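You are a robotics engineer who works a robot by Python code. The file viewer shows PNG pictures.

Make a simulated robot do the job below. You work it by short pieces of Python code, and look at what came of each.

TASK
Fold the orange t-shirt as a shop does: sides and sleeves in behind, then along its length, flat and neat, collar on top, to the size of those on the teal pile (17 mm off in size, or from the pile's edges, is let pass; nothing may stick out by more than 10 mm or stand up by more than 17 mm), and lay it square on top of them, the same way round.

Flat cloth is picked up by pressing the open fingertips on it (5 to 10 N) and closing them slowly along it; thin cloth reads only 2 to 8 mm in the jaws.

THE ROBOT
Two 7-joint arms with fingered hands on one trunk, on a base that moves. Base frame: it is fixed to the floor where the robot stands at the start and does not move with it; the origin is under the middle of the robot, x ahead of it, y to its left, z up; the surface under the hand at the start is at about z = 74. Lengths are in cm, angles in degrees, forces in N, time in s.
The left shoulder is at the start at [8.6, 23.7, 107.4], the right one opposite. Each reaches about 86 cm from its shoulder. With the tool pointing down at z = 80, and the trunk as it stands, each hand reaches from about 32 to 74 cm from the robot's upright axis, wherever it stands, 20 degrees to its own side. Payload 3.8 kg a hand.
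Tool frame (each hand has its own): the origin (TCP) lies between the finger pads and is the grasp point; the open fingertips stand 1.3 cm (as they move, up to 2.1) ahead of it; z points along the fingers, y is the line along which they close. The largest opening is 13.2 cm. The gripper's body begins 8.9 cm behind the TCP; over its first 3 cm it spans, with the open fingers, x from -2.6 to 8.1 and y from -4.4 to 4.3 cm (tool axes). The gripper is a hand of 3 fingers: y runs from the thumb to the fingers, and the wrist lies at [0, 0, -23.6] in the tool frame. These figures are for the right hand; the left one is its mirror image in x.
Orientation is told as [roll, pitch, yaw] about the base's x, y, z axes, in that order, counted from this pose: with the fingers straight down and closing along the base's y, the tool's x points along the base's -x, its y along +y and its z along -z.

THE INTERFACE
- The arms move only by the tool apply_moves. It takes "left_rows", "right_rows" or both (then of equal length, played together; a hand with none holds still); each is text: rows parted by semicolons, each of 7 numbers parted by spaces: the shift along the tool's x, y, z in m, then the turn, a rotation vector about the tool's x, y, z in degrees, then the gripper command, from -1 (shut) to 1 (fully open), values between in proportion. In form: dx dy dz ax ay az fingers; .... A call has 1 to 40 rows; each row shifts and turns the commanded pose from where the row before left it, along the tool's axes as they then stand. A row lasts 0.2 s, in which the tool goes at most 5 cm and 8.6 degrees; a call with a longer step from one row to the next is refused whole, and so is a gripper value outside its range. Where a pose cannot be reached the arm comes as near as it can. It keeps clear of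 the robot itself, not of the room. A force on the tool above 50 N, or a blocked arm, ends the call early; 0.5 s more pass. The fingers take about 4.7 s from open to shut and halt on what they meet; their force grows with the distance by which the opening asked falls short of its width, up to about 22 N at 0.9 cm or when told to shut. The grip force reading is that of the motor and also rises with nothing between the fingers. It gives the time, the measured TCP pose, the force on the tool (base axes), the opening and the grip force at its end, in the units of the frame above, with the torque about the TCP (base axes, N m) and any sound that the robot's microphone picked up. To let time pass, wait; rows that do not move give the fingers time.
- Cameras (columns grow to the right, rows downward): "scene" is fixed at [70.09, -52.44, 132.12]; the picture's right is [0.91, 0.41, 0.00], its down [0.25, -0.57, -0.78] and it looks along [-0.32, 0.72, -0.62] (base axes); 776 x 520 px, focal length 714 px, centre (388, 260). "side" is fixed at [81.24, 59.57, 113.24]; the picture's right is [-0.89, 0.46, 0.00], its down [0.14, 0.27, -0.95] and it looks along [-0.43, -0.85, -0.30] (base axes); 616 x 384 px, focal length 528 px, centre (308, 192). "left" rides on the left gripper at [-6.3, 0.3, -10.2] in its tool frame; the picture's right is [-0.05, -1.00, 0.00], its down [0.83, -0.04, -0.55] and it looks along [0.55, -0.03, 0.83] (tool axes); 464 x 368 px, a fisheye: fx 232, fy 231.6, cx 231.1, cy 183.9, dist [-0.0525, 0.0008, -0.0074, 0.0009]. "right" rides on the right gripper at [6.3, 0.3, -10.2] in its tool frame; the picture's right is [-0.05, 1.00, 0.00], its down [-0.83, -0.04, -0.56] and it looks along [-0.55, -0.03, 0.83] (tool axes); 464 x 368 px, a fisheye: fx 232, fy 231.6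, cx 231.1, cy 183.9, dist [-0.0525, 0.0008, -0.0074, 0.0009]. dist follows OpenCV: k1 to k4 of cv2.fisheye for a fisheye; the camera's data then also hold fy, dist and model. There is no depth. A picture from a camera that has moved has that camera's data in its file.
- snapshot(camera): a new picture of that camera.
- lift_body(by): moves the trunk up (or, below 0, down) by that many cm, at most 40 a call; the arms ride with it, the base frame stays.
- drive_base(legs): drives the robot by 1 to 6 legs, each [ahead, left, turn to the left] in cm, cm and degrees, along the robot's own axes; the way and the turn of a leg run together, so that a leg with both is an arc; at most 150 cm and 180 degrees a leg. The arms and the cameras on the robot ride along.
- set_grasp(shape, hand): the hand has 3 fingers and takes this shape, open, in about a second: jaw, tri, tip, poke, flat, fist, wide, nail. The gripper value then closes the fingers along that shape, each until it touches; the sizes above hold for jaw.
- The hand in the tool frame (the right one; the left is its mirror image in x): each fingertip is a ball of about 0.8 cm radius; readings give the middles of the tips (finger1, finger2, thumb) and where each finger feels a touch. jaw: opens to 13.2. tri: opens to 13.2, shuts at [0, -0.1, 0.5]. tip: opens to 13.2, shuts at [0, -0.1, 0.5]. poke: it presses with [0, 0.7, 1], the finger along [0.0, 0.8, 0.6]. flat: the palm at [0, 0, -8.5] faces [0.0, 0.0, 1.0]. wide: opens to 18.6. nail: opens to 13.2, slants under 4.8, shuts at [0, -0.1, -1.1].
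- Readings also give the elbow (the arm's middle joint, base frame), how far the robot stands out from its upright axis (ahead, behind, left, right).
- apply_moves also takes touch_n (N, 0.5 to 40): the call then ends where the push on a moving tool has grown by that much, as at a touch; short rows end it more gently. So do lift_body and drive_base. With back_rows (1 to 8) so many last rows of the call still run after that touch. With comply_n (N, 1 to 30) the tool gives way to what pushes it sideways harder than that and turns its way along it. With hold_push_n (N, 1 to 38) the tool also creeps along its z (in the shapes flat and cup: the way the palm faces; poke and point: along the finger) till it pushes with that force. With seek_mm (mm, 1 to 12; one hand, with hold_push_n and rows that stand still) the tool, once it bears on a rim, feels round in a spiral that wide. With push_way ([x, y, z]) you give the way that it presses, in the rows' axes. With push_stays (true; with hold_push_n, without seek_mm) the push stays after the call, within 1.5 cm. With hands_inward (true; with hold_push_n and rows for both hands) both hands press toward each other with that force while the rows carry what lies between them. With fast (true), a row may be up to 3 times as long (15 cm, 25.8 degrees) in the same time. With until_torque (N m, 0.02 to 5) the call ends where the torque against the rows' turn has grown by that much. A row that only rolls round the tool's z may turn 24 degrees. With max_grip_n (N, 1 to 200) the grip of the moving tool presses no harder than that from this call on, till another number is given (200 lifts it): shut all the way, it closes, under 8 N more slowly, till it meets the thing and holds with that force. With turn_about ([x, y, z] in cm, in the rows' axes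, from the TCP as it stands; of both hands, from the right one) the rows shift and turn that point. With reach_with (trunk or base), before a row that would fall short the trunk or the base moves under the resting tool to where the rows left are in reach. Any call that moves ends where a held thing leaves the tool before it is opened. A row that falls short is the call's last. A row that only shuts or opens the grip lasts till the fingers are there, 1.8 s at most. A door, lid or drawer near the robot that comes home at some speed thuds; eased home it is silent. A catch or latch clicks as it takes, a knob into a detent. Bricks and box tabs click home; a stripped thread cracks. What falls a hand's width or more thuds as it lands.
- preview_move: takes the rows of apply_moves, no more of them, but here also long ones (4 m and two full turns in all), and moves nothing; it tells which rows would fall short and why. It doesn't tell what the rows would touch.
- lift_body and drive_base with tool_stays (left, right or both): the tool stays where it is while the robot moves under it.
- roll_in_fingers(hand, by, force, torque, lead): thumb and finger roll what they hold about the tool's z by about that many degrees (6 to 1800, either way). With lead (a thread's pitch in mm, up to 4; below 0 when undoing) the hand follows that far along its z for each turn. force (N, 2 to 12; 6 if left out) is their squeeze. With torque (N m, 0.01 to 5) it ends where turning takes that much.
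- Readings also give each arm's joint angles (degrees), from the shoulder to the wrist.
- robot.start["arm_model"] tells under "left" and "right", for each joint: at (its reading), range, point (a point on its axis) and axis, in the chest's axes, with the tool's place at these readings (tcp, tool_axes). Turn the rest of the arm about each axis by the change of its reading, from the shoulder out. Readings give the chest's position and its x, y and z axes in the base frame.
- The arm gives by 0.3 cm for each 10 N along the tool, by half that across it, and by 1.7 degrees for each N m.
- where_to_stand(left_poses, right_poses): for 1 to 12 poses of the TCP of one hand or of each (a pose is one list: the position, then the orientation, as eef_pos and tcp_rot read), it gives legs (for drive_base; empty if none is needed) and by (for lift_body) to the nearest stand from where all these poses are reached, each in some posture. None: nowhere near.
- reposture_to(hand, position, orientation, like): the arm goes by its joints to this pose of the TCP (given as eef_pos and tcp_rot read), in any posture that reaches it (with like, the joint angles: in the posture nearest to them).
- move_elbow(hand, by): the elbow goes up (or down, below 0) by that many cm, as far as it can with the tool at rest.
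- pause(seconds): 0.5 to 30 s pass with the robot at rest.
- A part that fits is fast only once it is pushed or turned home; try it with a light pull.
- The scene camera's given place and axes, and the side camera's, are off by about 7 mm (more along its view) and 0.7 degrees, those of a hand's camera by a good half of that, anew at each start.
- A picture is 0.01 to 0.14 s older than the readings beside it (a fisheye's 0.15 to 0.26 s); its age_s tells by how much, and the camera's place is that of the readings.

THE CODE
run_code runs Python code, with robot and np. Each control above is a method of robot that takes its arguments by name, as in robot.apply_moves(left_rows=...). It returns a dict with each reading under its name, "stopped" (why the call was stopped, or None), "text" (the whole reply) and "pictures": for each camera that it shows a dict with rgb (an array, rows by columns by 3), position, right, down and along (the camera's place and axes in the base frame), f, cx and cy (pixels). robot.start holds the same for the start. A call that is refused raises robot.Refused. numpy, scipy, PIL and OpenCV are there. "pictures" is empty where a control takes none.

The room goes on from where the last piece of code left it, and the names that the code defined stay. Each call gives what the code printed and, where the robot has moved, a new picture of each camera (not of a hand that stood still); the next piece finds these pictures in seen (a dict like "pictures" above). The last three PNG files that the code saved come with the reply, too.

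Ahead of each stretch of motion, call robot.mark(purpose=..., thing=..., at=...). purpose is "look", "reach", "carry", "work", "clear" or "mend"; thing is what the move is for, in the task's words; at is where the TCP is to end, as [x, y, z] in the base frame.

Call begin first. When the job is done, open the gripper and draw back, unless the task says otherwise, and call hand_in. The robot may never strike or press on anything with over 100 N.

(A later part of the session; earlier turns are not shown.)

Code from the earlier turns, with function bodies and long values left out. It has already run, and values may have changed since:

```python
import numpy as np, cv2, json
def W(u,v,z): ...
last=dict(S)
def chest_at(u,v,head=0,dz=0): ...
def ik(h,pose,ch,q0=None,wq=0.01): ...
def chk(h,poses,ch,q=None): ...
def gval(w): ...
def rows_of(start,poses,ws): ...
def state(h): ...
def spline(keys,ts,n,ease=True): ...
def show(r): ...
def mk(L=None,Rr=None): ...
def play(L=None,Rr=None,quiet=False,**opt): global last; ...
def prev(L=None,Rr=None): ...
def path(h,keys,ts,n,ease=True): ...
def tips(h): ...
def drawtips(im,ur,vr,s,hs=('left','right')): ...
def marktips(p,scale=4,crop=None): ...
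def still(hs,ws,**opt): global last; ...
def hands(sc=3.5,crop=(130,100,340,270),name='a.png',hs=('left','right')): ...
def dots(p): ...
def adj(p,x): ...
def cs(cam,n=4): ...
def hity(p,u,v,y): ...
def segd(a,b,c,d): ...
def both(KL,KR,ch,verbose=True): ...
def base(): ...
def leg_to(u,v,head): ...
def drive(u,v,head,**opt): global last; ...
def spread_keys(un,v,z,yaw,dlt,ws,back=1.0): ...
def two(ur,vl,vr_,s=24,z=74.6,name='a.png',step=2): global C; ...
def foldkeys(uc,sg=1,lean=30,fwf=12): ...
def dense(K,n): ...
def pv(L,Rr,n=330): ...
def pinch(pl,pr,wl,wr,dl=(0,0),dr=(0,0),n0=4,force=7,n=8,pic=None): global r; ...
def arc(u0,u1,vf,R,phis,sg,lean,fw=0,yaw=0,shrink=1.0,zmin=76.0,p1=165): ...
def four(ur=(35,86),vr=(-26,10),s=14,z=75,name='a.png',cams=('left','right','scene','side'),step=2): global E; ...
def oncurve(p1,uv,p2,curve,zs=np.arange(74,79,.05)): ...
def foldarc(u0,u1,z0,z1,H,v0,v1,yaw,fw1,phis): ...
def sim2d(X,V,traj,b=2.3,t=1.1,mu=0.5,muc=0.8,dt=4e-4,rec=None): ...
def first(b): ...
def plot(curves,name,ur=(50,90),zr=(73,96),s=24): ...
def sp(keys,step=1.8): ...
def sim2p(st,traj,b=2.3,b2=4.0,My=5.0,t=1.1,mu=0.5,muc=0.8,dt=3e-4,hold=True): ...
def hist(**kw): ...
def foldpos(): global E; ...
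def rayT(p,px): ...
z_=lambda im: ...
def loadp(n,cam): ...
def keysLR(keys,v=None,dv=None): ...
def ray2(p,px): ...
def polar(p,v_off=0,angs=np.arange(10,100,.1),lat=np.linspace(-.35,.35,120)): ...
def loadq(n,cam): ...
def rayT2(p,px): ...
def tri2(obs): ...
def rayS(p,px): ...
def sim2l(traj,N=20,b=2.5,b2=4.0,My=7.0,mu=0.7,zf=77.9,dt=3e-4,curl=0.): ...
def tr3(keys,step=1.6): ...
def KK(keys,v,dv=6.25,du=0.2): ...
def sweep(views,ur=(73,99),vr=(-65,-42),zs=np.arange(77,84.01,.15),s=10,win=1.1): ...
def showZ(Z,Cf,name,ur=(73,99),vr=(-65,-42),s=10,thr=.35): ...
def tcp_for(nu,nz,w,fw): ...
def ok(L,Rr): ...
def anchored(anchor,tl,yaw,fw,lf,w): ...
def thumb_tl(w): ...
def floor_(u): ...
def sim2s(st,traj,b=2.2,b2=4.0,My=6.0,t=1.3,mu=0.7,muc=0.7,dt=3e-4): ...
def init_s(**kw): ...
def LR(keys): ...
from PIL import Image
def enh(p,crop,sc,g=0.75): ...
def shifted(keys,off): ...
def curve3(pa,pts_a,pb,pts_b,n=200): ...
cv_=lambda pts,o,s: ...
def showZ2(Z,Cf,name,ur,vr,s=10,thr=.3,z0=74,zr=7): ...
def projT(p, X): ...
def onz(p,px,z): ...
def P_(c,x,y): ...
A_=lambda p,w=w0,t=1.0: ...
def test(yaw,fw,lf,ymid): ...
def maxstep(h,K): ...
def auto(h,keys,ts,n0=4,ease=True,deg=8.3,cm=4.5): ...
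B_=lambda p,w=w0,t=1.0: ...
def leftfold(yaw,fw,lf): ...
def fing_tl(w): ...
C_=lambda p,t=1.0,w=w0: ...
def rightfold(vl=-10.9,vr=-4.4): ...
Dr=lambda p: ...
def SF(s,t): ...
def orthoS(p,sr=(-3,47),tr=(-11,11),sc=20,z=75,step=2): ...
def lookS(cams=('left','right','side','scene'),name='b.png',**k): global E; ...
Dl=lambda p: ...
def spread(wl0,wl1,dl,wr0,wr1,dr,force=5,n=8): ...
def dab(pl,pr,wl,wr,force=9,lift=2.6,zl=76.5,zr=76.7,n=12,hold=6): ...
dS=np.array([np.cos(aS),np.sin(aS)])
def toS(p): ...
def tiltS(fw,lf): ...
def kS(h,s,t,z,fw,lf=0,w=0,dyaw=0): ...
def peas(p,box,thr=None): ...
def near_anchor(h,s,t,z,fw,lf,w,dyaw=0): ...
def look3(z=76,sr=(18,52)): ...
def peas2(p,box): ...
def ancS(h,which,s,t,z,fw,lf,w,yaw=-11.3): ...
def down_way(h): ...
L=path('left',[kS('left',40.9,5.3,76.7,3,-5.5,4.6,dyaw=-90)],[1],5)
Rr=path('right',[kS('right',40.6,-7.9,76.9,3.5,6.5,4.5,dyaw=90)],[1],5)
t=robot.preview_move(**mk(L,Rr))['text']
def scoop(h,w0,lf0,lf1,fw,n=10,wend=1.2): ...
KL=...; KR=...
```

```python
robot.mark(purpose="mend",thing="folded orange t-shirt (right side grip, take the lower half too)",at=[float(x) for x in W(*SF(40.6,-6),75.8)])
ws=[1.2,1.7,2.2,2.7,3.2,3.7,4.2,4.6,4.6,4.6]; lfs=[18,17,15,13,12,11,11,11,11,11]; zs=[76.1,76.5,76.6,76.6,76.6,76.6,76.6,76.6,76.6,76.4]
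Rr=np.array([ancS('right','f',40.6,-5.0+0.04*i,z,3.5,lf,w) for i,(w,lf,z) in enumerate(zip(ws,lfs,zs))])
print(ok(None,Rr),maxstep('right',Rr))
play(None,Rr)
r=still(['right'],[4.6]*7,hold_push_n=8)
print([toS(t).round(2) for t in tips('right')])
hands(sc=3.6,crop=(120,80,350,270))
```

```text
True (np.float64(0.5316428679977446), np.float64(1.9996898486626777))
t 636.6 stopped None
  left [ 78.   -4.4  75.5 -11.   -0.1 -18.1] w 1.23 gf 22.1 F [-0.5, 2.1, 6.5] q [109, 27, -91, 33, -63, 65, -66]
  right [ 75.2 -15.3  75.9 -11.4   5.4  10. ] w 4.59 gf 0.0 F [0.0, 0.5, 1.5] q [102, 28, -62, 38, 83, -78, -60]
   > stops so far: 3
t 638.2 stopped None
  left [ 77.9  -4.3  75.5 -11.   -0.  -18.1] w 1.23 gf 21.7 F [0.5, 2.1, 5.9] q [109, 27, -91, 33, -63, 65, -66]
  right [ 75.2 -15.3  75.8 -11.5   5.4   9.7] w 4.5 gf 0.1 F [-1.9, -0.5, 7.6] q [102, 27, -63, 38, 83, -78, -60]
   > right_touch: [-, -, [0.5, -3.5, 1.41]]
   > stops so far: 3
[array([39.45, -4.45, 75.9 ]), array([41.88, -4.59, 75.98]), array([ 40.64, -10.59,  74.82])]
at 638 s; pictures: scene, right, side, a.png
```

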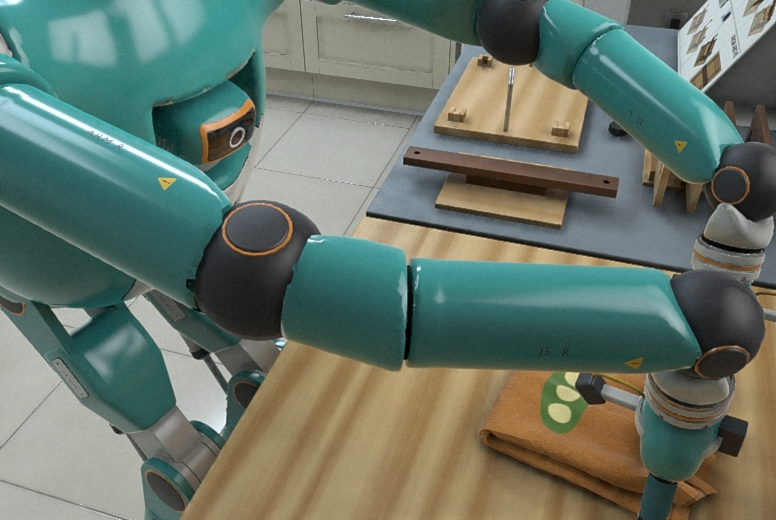

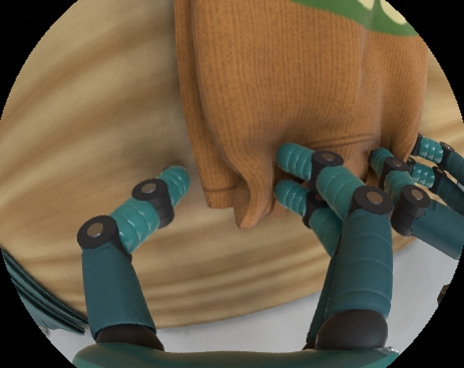

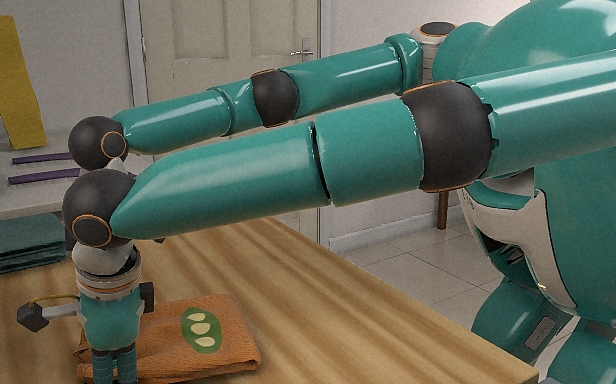

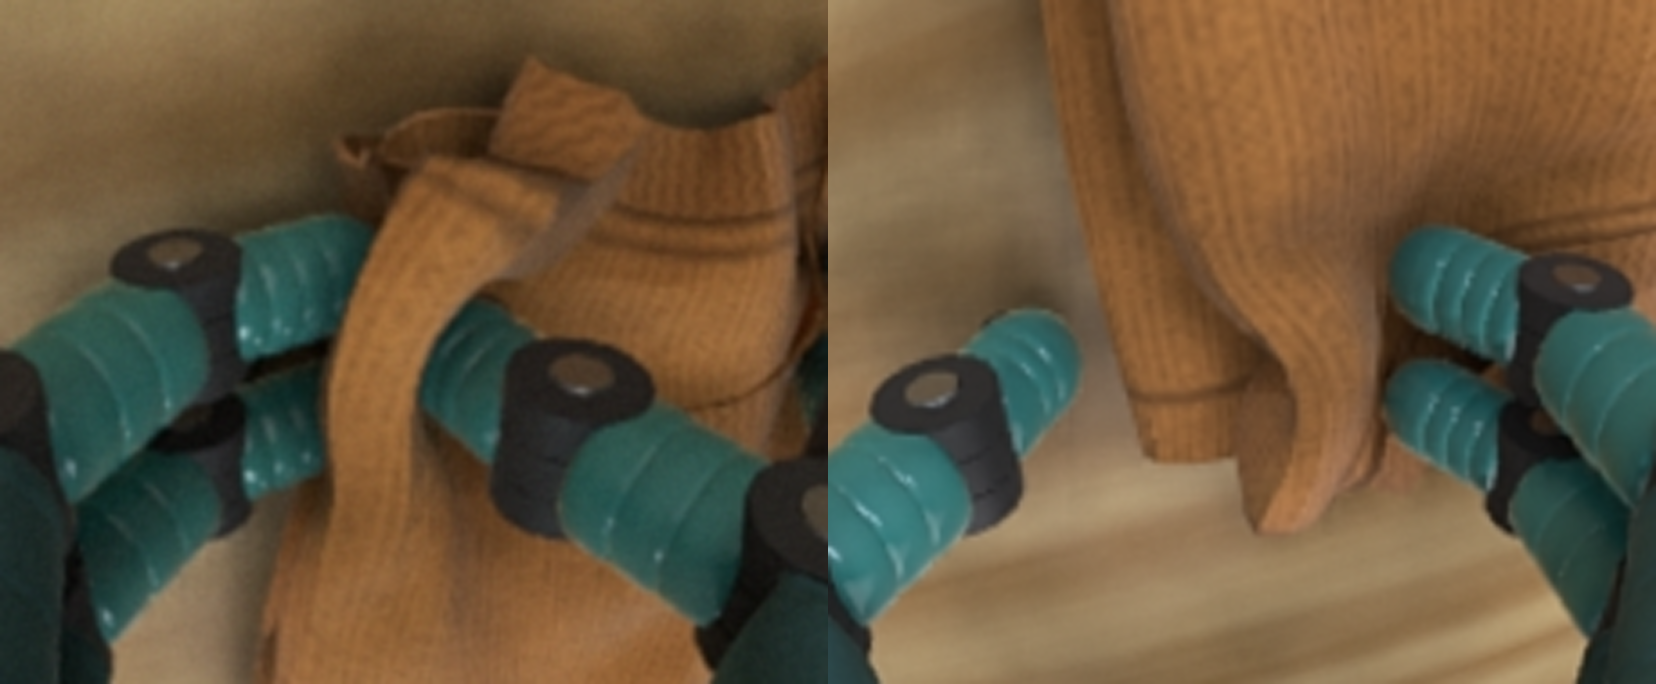

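```python
def scoop2(h,w0,lf0,fw,dz=1.0,n=10,wend=1.2,extra=3):
    inner='t' if h=='left' else 'f'; outer='f' if h=='left' else 't'; sg=-1 if h=='left' else 1
    def key(w,lf):
        a=ancS(h,inner,0,0,0,fw,lf,w); b=ancS(h,outer,0,0,0,fw,lf,w); a[2]=b[2]; return a
    s0=state(h); k0=key(w0,lf0); K=[]
    for f in list(np.arange(1,n+1)/n)+[1,1]:
        w=w0*(1-f); we=max(w,wend)
        lf=sg*(np.degrees(np.arcsin(dz/(we+1.6)))+extra*((w0-w)/w0)**3)
        k=key(we,lf); q=s0+(k-k0); q[6]=w; q[2]-=0.2; K.append(q)
    return np.array(K)
KR=scoop2('right',4.6,10.6,3.5,dz=1.05)
print(np.round([toS(k) for k in KR],1),ok(None,KR))
r=play(None,KR,hold_push_n=8)
print([toS(t).round(2) for t in tips('right')])
hands(sc=3.6,crop=(120,80,350,270))
```

```text
[[ 40.6  -7.4  75.6 -11.5   5.4   9.7   4.1]
 [ 40.6  -7.2  75.6 -11.5   5.5  10.6   3.7]
 [ 40.6  -7.   75.6 -11.5   5.8  11.7   3.2]
 [ 40.6  -6.7  75.6 -11.5   6.1  13.2   2.8]
 [ 40.6  -6.5  75.6 -11.5   6.4  15.    2.3]
 [ 40.6  -6.3  75.6 -11.5   6.9  17.4   1.8]
 [ 40.6  -6.1  75.6 -11.5   7.5  20.6   1.4]
 [ 40.6  -6.   75.6 -11.5   7.9  22.4   0.9]
 [ 40.6  -6.   75.6 -11.5   8.   23.1   0.5]
 [ 40.6  -6.   75.7 -11.5   8.2  23.9   0. ]
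 [ 40.6  -6.   75.7 -11.5   8.2  23.9   0. ]
 [ 40.6  -6.   75.7 -11.5   8.2  23.9   0. ]] True
t 641.1 stopped None
  left [ 77.9  -4.4  75.5 -11.   -0.1 -18.1] w 1.23 gf 21.9 F [0.0, 2.2, 5.8] q [109, 27, -91, 33, -63, 65, -66]
  right [ 75.6 -13.7  75.7 -11.6   8.5  23.7] w 1.02 gf 22.5 F [0.4, -1.9, 8.0] q [96, 30, -55, 40, 89, -73, -66]
   > stops so far: 3
[array([39.53, -4.9 , 75.69]), array([41.91, -5.12, 75.91]), array([40.61, -6.61, 75.33])]
at 641 s; pictures: scene, right, side, a.png
```

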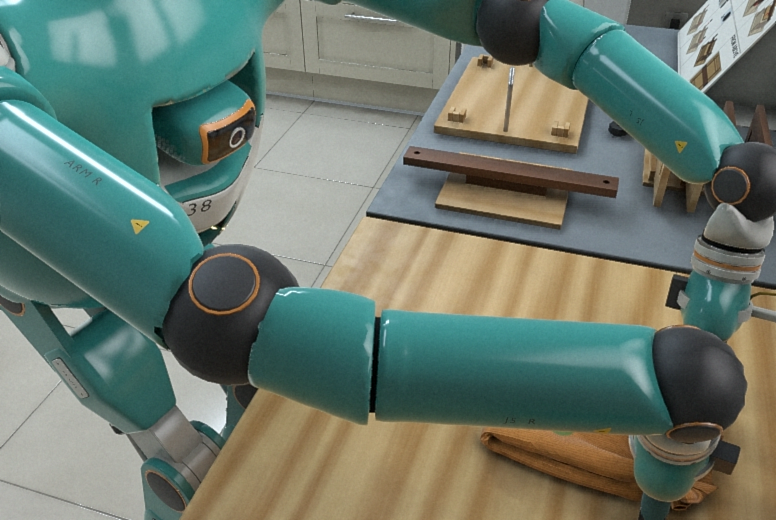

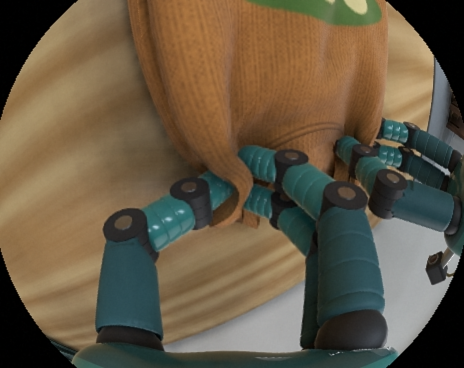

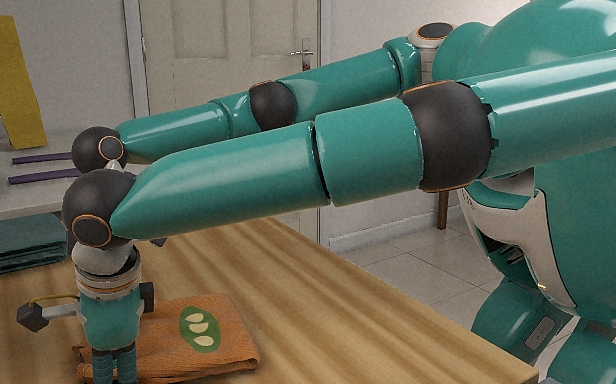

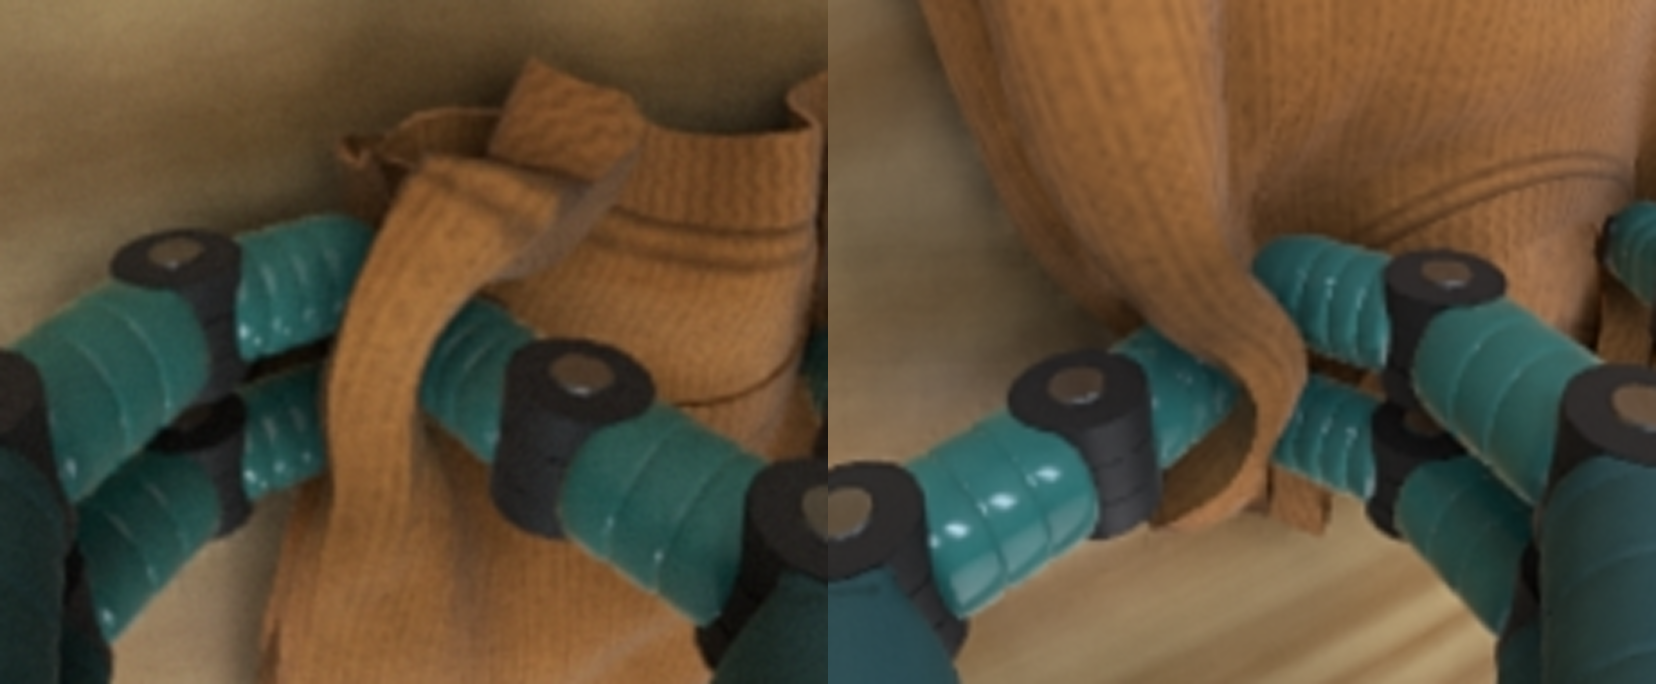

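```python
robot.mark(purpose="carry",thing="folded orange t-shirt",at=[float(x) for x in W(89.8,-52.9,80)])
print(toS(state('left')).round(2),toS(state('right')).round(2))
L=path('left',[kS('left',40.6,3.6,80,10,-18,0,dyaw=-90)],[1],6)
Rr=path('right',[kS('right',40.2,-6.0,80.2,11,22,0,dyaw=90)],[1],6)
print(ok(L,Rr))
play(L,Rr)
hands(sc=3.2,crop=(100,50,380,290))
E={c:cs(c,8) for c in ('side','scene')}
Image.fromarray(np.hstack([np.array(enh(E['scene'],(460,360,776,520),3,g=1.0)),np.array(enh(E['side'],(60,288,280,384),5,g=.8))])).save('c.png')
```

```text
[ 41.15   3.57  75.47 -11.02  -0.11 -18.09   0.  ] [ 40.69  -6.06  75.69 -11.65   8.48  23.75   0.  ]
True
t 643.4 stopped None
  left [ 77.3  -4.3  79.7 -11.4   5.7 -19.7] w 1.17 gf 21.9 F [-0.3, 0.2, -1.2] q [114, 38, -93, 56, -68, 57, -53]
  right [ 75.1 -13.4  79.8 -10.9  14.8  19.5] w 0.81 gf 21.7 F [0.2, 0.2, -0.1] q [96, 38, -56, 61, 82, -71, -51]
   > stops so far: 3
at 643 s; pictures: scene, right, left, side, a.png
```

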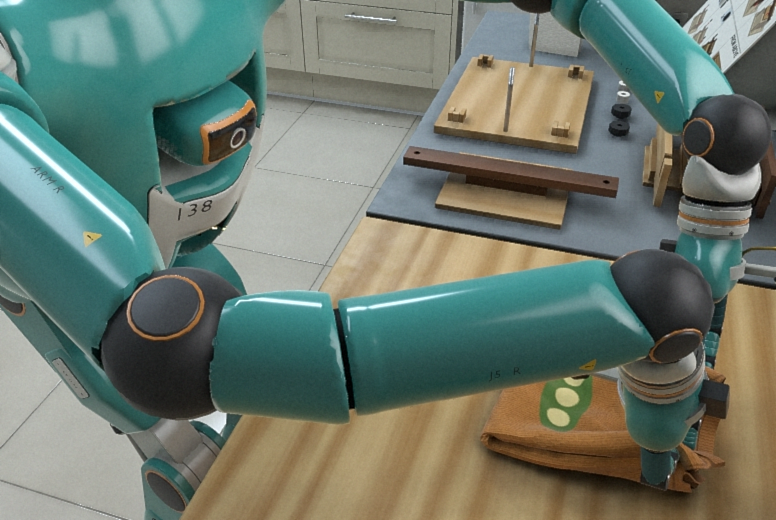

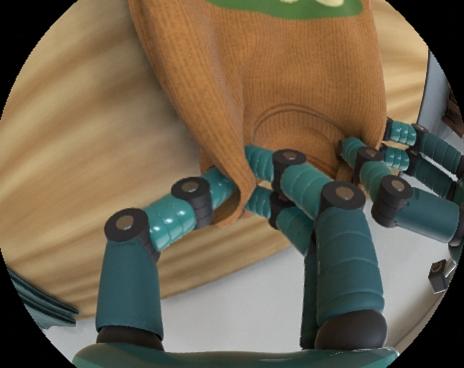

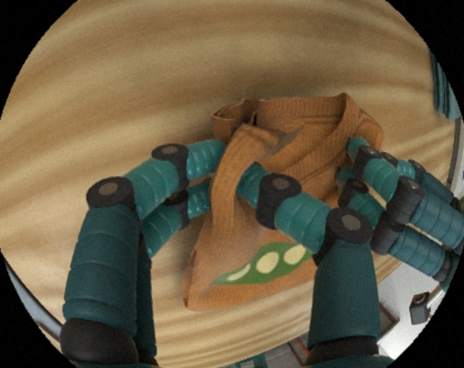

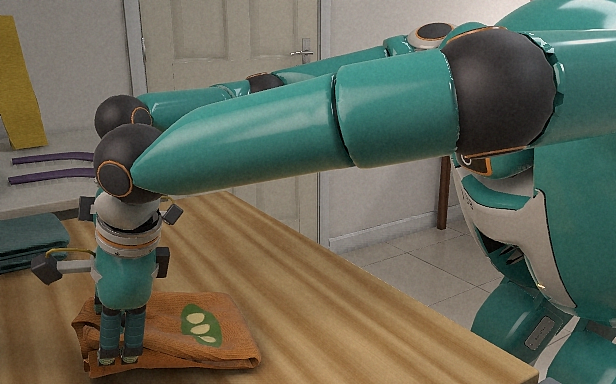

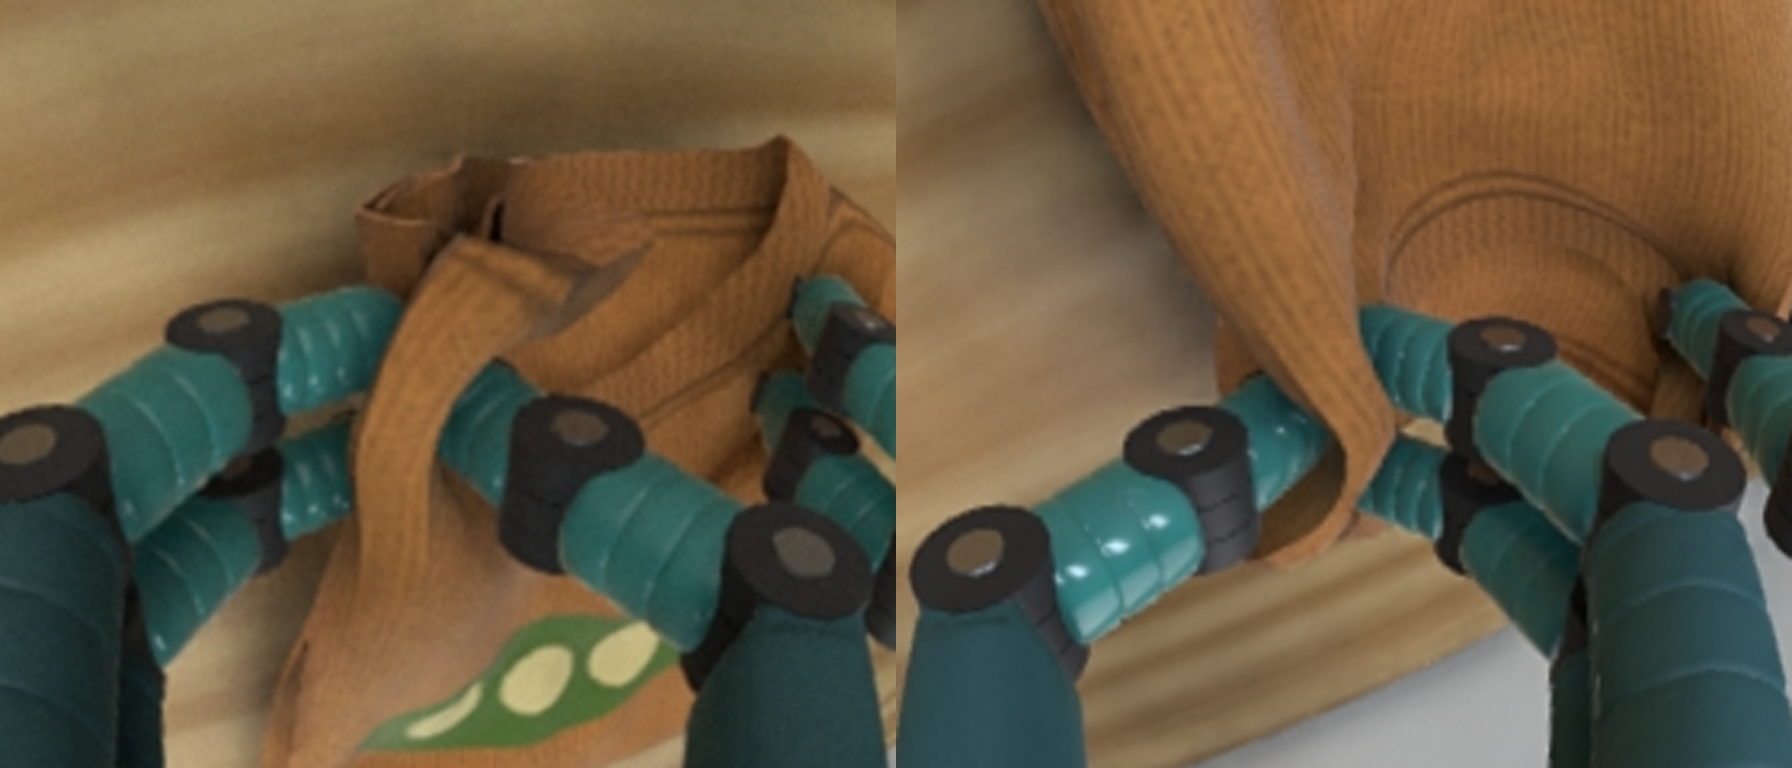

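```python
E={c:cs(c,12) for c in ('side','scene','left','right')}
Image.fromarray(np.array(enh(E['scene'],(560,400,750,520),8,g=.75))).save('c.png')
Image.fromarray(np.array(enh(E['side'],(60,290,210,384),9,g=.7))).save('b.png')
Image.fromarray(np.array(enh(E['right'],(170,120,310,250),8,g=.7))).save('a.png')
for nm,X in (('table under right nip',SF(42.5,-6.5)+[74.3]),('right thumb',list(tips('right')[2]))): print(nm,projT(E['scene'],X),projT(E['right'],X))
```

```text
table under right nip [673.05 496.43] [194.13 157.04]
right thumb [659.8  450.94] [216.89 175.08]
at 643 s; pictures: c.png, b.png, a.png
```

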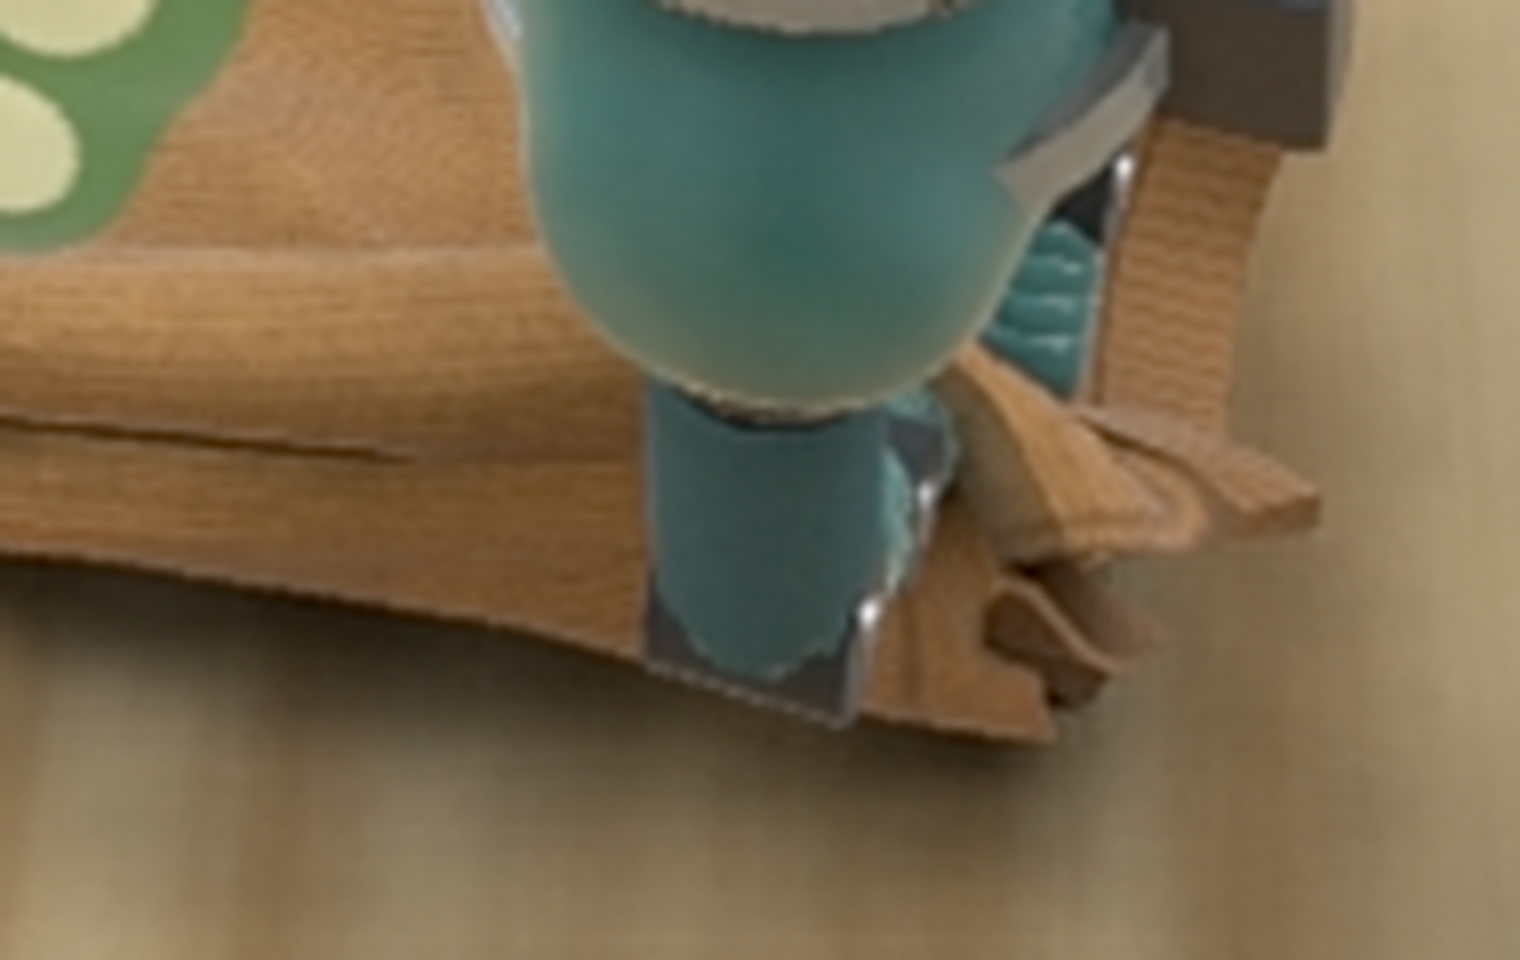

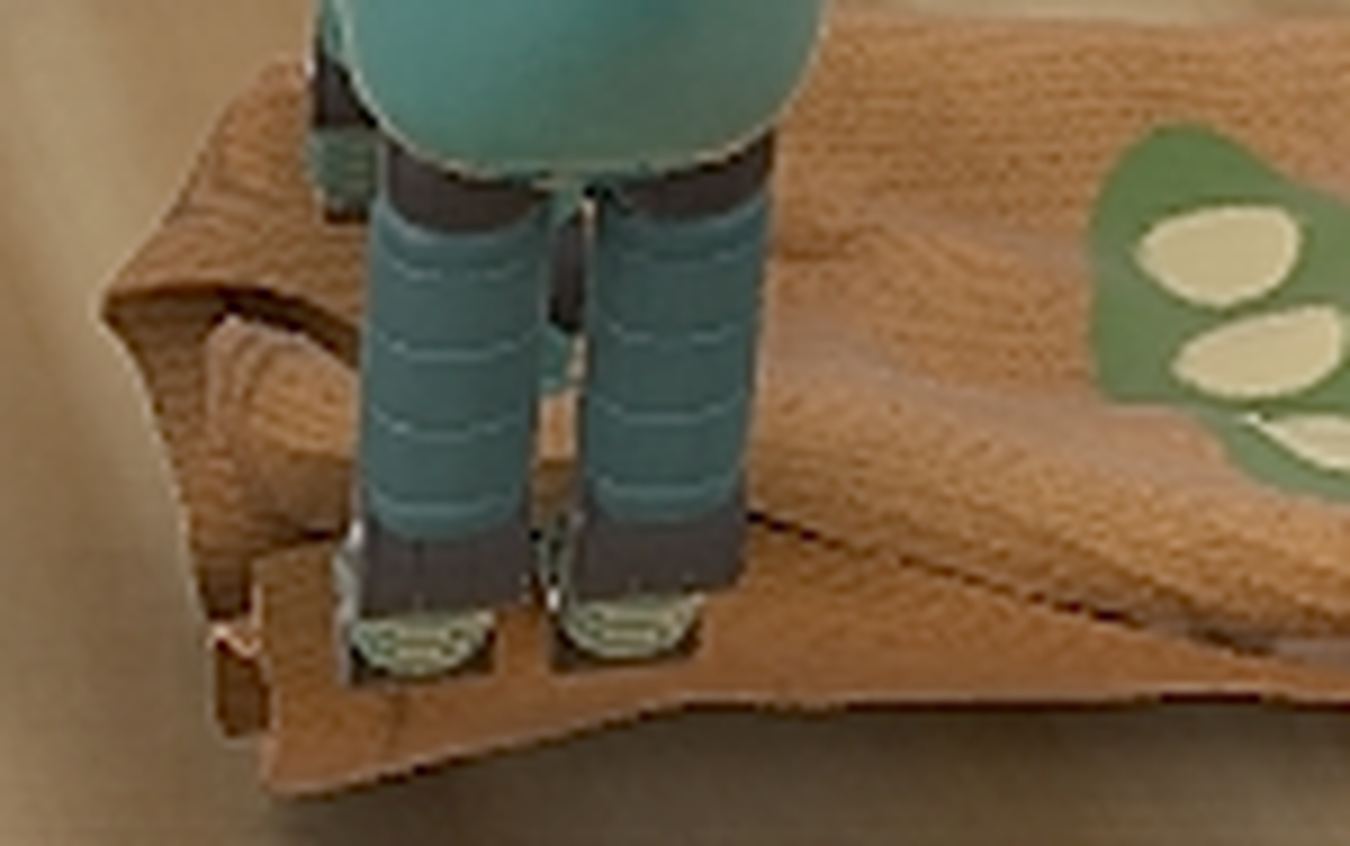

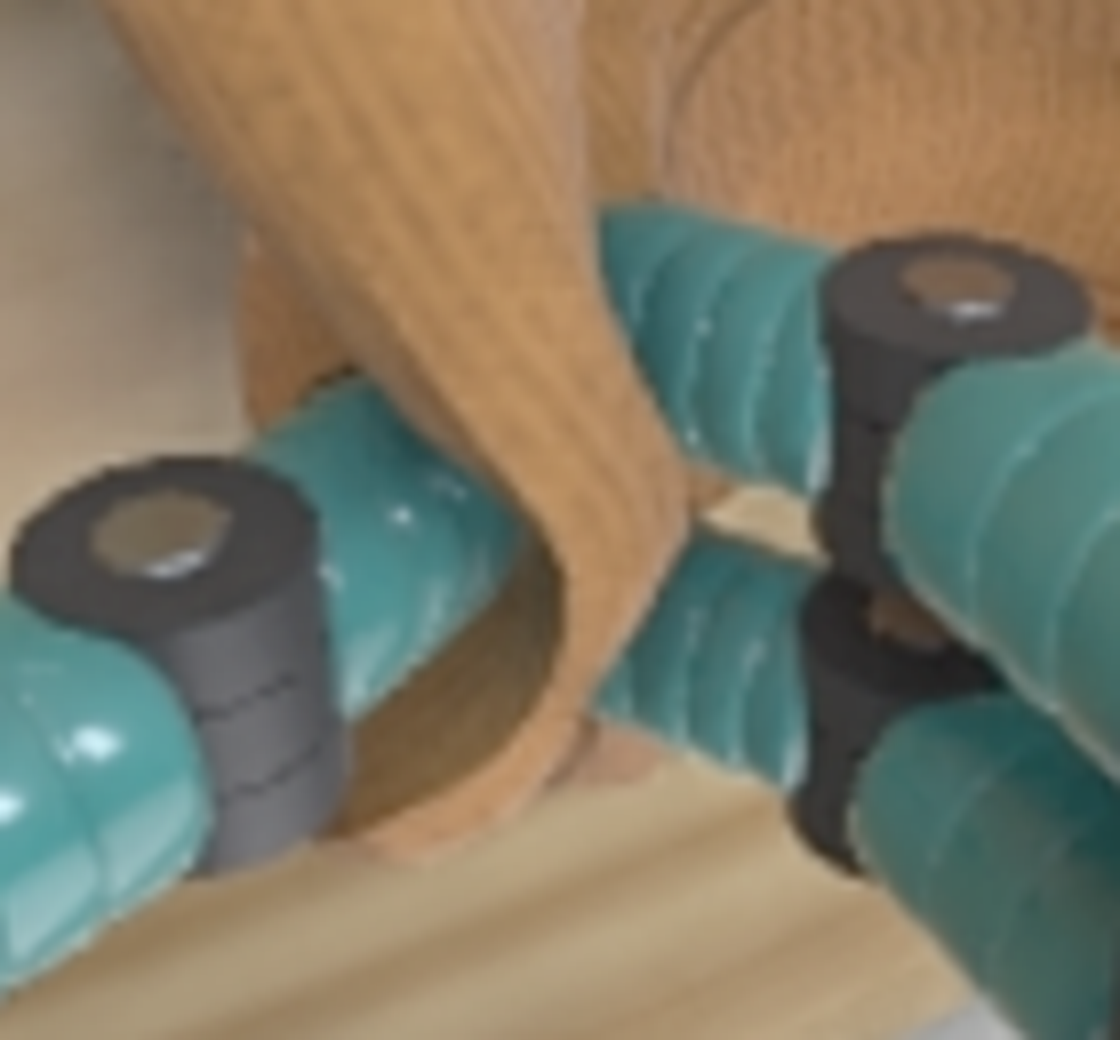

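```python
print(last['clock'])
for x,e in curve3(E['right'],[(200.5,150),(200,158),(200.5,165),(202,172)],E['scene'],[(600,473),(625,479),(645,484),(668,489.5),(691,492.5)]): print(toS(x).round(1),e)
for x,e in curve3(E['right'],[(170,105),(185,130),(197,146)],E['scene'],[(520,461),(560,469),(600,473),(625,479),(645,484),(668,489.5),(691,492.5)]): print('near',toS(x).round(1),e)
for t_ in (-5,-6,-7,-8):
    o,d=rayT2(E['scene'],(691,492.5)); o2=toS(o); d2=toS(o+d)-o2; print(t_,(o2+d2*(t_-o2[1])/d2[1]).round(1))
for px in ((88.5,352),(89.5,378),(84,371)):
  for t_ in (2,4,6):
    o,d=rayT2(E['side'],px); o2=toS(o); d2=toS(o+d)-o2; print(px,t_,(o2+d2*(t_-o2[1])/d2[1]).round(1))
x,e=tri2([(E['side'],(88.5,352)),(E['left'],(212,116.5))]); print('left hem corner',toS(x).round(1),e)
print([toS(t).round(2) for t in tips('left')],[toS(t).round(2) for t in tips('right')])
Image.fromarray(np.array(enh(E['left'],(180,80,400,220),6,g=.7))).save('a.png')
```

```text
643.4
[42.  -6.  74.3] [0.0, 0.0]
[42.3 -6.1 74.8] [0.01, 0.01]
[42.8 -6.2 75.1] [0.0, 0.0]
[43.3 -6.2 75.3] [0.0, 0.0]
near [37.4 -7.7 75.4] [0.0, 0.0]
near [39.6 -7.  75. ] [0.0, 0.0]
near [41.4 -6.2 74.5] [0.0, 0.0]
-5 [43.9 -5.  74. ]
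-6 [43.8 -6.  75.2]
-7 [43.7 -7.  76.4]
-8 [43.5 -8.  77.7]
(88.5, 352) 2 [43.4  2.  78.3]
(88.5, 352) 4 [43.3  4.  79.6]
(88.5, 352) 6 [43.2  6.  80.8]
(89.5, 378) 2 [43.7  2.  75. ]
(89.5, 378) 4 [43.6  4.  76.3]
(89.5, 378) 6 [43.5  6.  77.7]
(84, 371) 2 [44.2  2.  76. ]
(84, 371) 4 [44.   4.  77.3]
(84, 371) 6 [43.9  6.  78.7]
left hem corner [43.5  4.4 79.8] [0.19, 0.19]
[array([41.83,  4.3 , 79.25]), array([39.43,  4.31, 78.93]), array([40.5 ,  2.58, 79.85])] [array([38.98, -4.66, 79.64]), array([41.36, -4.88, 80.05]), array([40.06, -6.4 , 79.51])]
at 643 s; pictures: a.png
```

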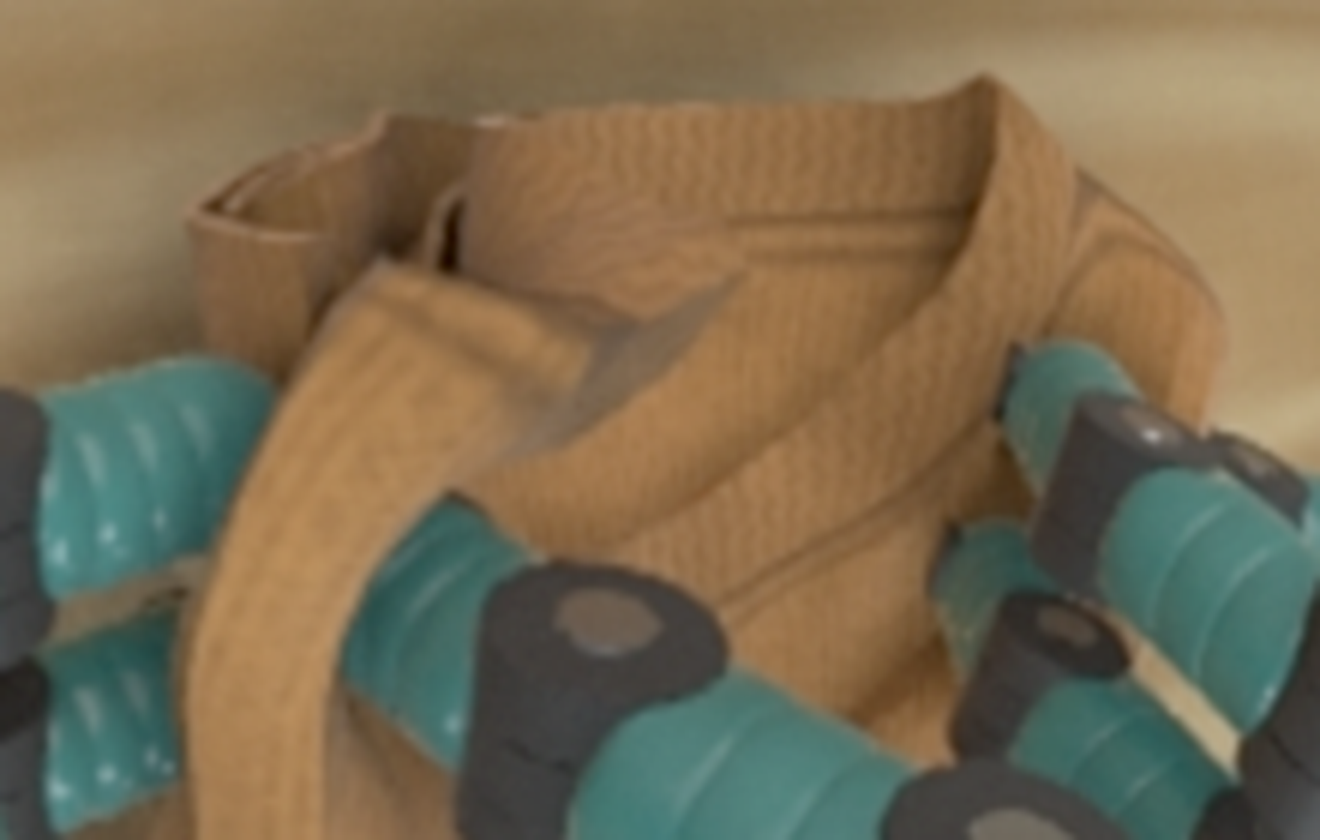

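```python
robot.mark(purpose="mend",thing="folded orange t-shirt (right side grip, take the lower half too)",at=[float(x) for x in W(*SF(40.6,-7.5),76)])
L=path('left',[kS('left',41.15,3.6,76.1,3,-18,0,dyaw=-90)],[1],6)
Rr=path('right',[kS('right',40.7,-6.05,76.5,3.5,24,0,dyaw=90)],[1],6)
play(L,Rr)
ws=[1.2,1.7,2.2,2.7,3.2,3.5,3.5]; lfs=[25,27,29,31,32,32,32]
Rr=np.array([ancS('right','t',40.7,-6.8,76.0+0.05*i,3,lf,w) for i,(w,lf) in enumerate(zip(ws,lfs))])
print(ok(None,Rr),maxstep('right',Rr))
play(None,Rr)
print([toS(t).round(2) for t in tips('right')])
E={c:cs(c,8) for c in ('scene','left','right')}
Image.fromarray(np.hstack([np.array(enh(E['right'],(110,60,330,260),4,g=.8)),np.array(enh(E['scene'],(560,360,760,520),5,g=.8))])).save('a.png')
Image.fromarray(orthoS(E['right'],sr=(32,47),tr=(-13,2),sc=45,z=74.6,step=1)).save('b.png')
```

```text
t 645.2 stopped None
  left [ 77.9  -4.3  76.1 -11.4  -0.2 -18.4] w 1.17 gf 22.1 F [-0.2, 0.4, 0.6] q [110, 28, -90, 35, -63, 65, -66]
  right [ 75.6 -13.7  76.5 -11.5   8.3  22.7] w 0.78 gf 21.9 F [0.2, 0.1, 1.2] q [97, 31, -54, 42, 88, -74, -64]
   > stops so far: 3
True (np.float64(0.6007098780083143), np.float64(1.9997736155463477))
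t 646.8 stopped None
  left [ 77.9  -4.3  76.1 -11.4  -0.2 -18.4] w 1.17 gf 22.1 F [-0.2, 0.7, 0.5] q [110, 28, -90, 35, -63, 65, -66]
  right [ 75.8 -12.5  77.9 -11.4   9.3  31.1] w 3.33 gf 0.0 F [0.4, 0.3, 0.1] q [95, 31, -49, 42, 92, -73, -68]
   > stops so far: 3
[array([39.5 , -2.34, 78.63]), array([41.85, -2.39, 78.75]), array([40.78, -6.85, 76.09])]
at 647 s; pictures: scene, right, left, side, a.png, b.png
```

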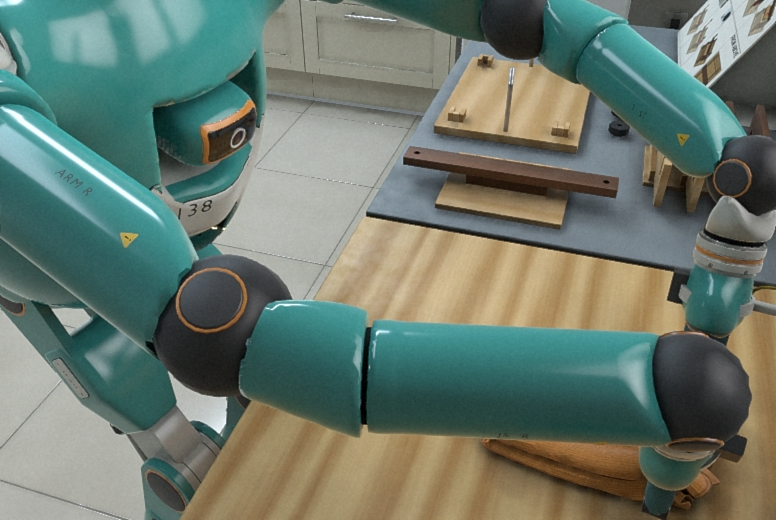

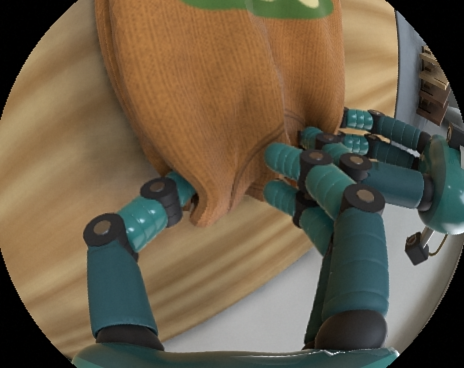

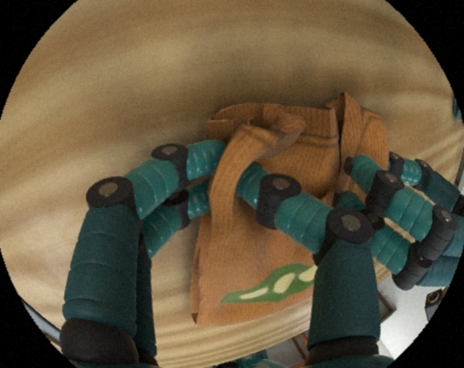

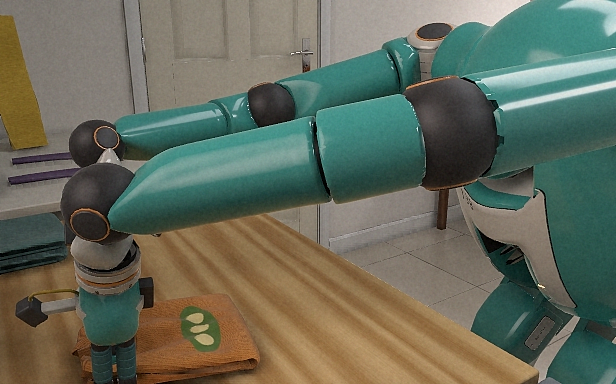

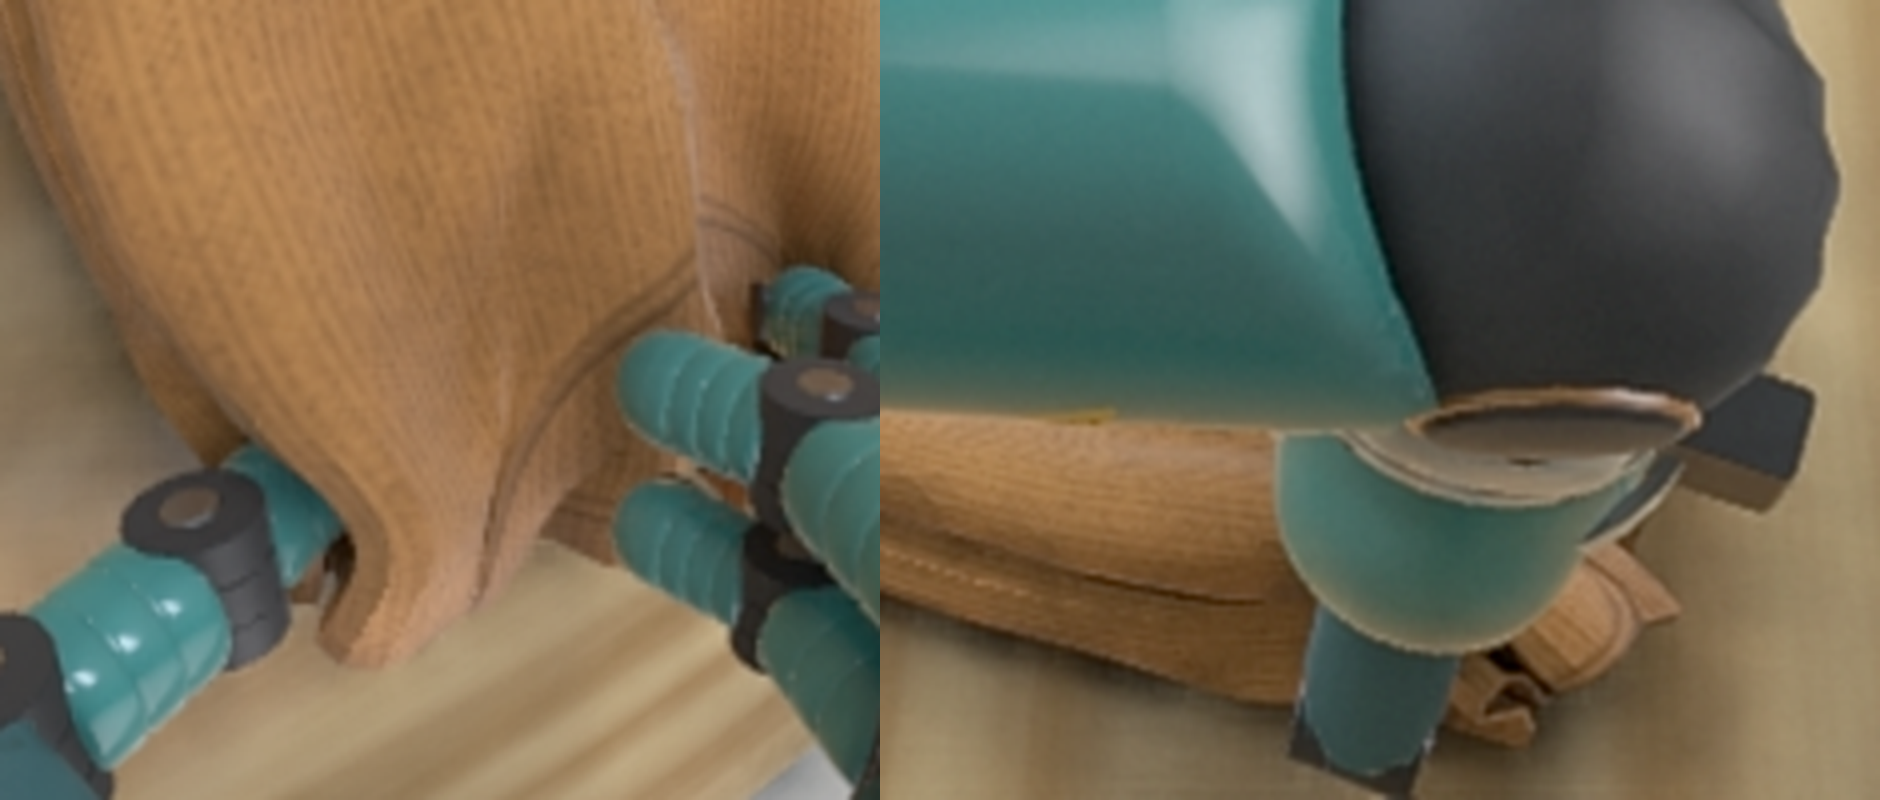

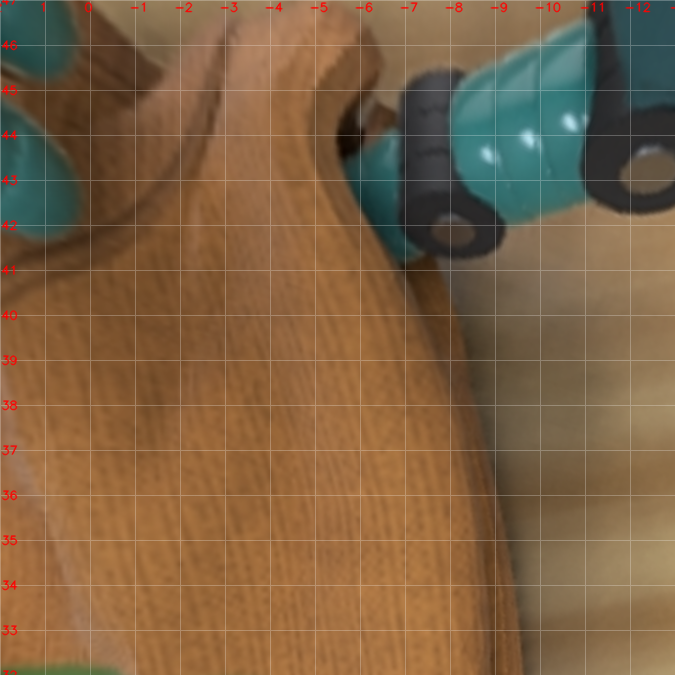

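```python
r=still(['right'],[3.5]*7,hold_push_n=3.5,push_way=down_way('right'))
print([toS(t).round(2) for t in tips('right')])
tS=np.array([-dS[1],dS[0]])
s0=state('right'); K=[]
for f in [.08,.2,.35,.5,.65,.8,.92,1,1]:
    q=s0.copy(); q[:2]-=tS*2.5*f; K.append(q)
play(None,np.array(K),hold_push_n=3.5,push_way=down_way('right'))
print([toS(t).round(2) for t in tips('right')])
E={c:cs(c,8) for c in ('scene','left','right')}
Image.fromarray(np.hstack([np.array(enh(E['right'],(110,60,330,260),4,g=.8)),np.array(enh(E['left'],(180,70,430,270),4,g=.8))])).save('a.png')
Image.fromarray(orthoS(E['right'],sr=(32,47),tr=(-13,2),sc=45,z=74.6,step=1)).save('b.png')
```

```text
t 648.7 stopped None
  left [ 77.9  -4.3  76.1 -11.4  -0.2 -18.4] w 1.17 gf 21.8 F [0.2, 0.6, 0.4] q [110, 28, -90, 35, -63, 65, -66]
  right [ 75.8 -12.5  77.  -11.4   9.3  31.1] w 3.36 gf 0.0 F [0.2, 0.1, 1.9] q [94, 30, -49, 41, 92, -73, -69]
   > stops so far: 3
[array([39.47, -2.36, 77.75]), array([41.85, -2.32, 77.94]), array([40.69, -6.89, 75.25])]
t 650.8 stopped None
  left [ 77.9  -4.3  76.1 -11.4  -0.2 -18.4] w 1.17 gf 21.9 F [0.2, -0.1, 0.3] q [110, 28, -90, 35, -63, 65, -66]
  right [ 75.4 -14.9  76.8 -11.4   9.4  31.1] w 3.33 gf 0.0 F [0.2, 2.0, 4.2] q [93, 33, -48, 41, 93, -74, -71]
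   > stops so far: 3
[array([39.56, -4.81, 77.59]), array([41.94, -4.78, 77.78]), array([40.79, -9.13, 75.23])]
at 651 s; pictures: scene, right, side, a.png, b.png
```

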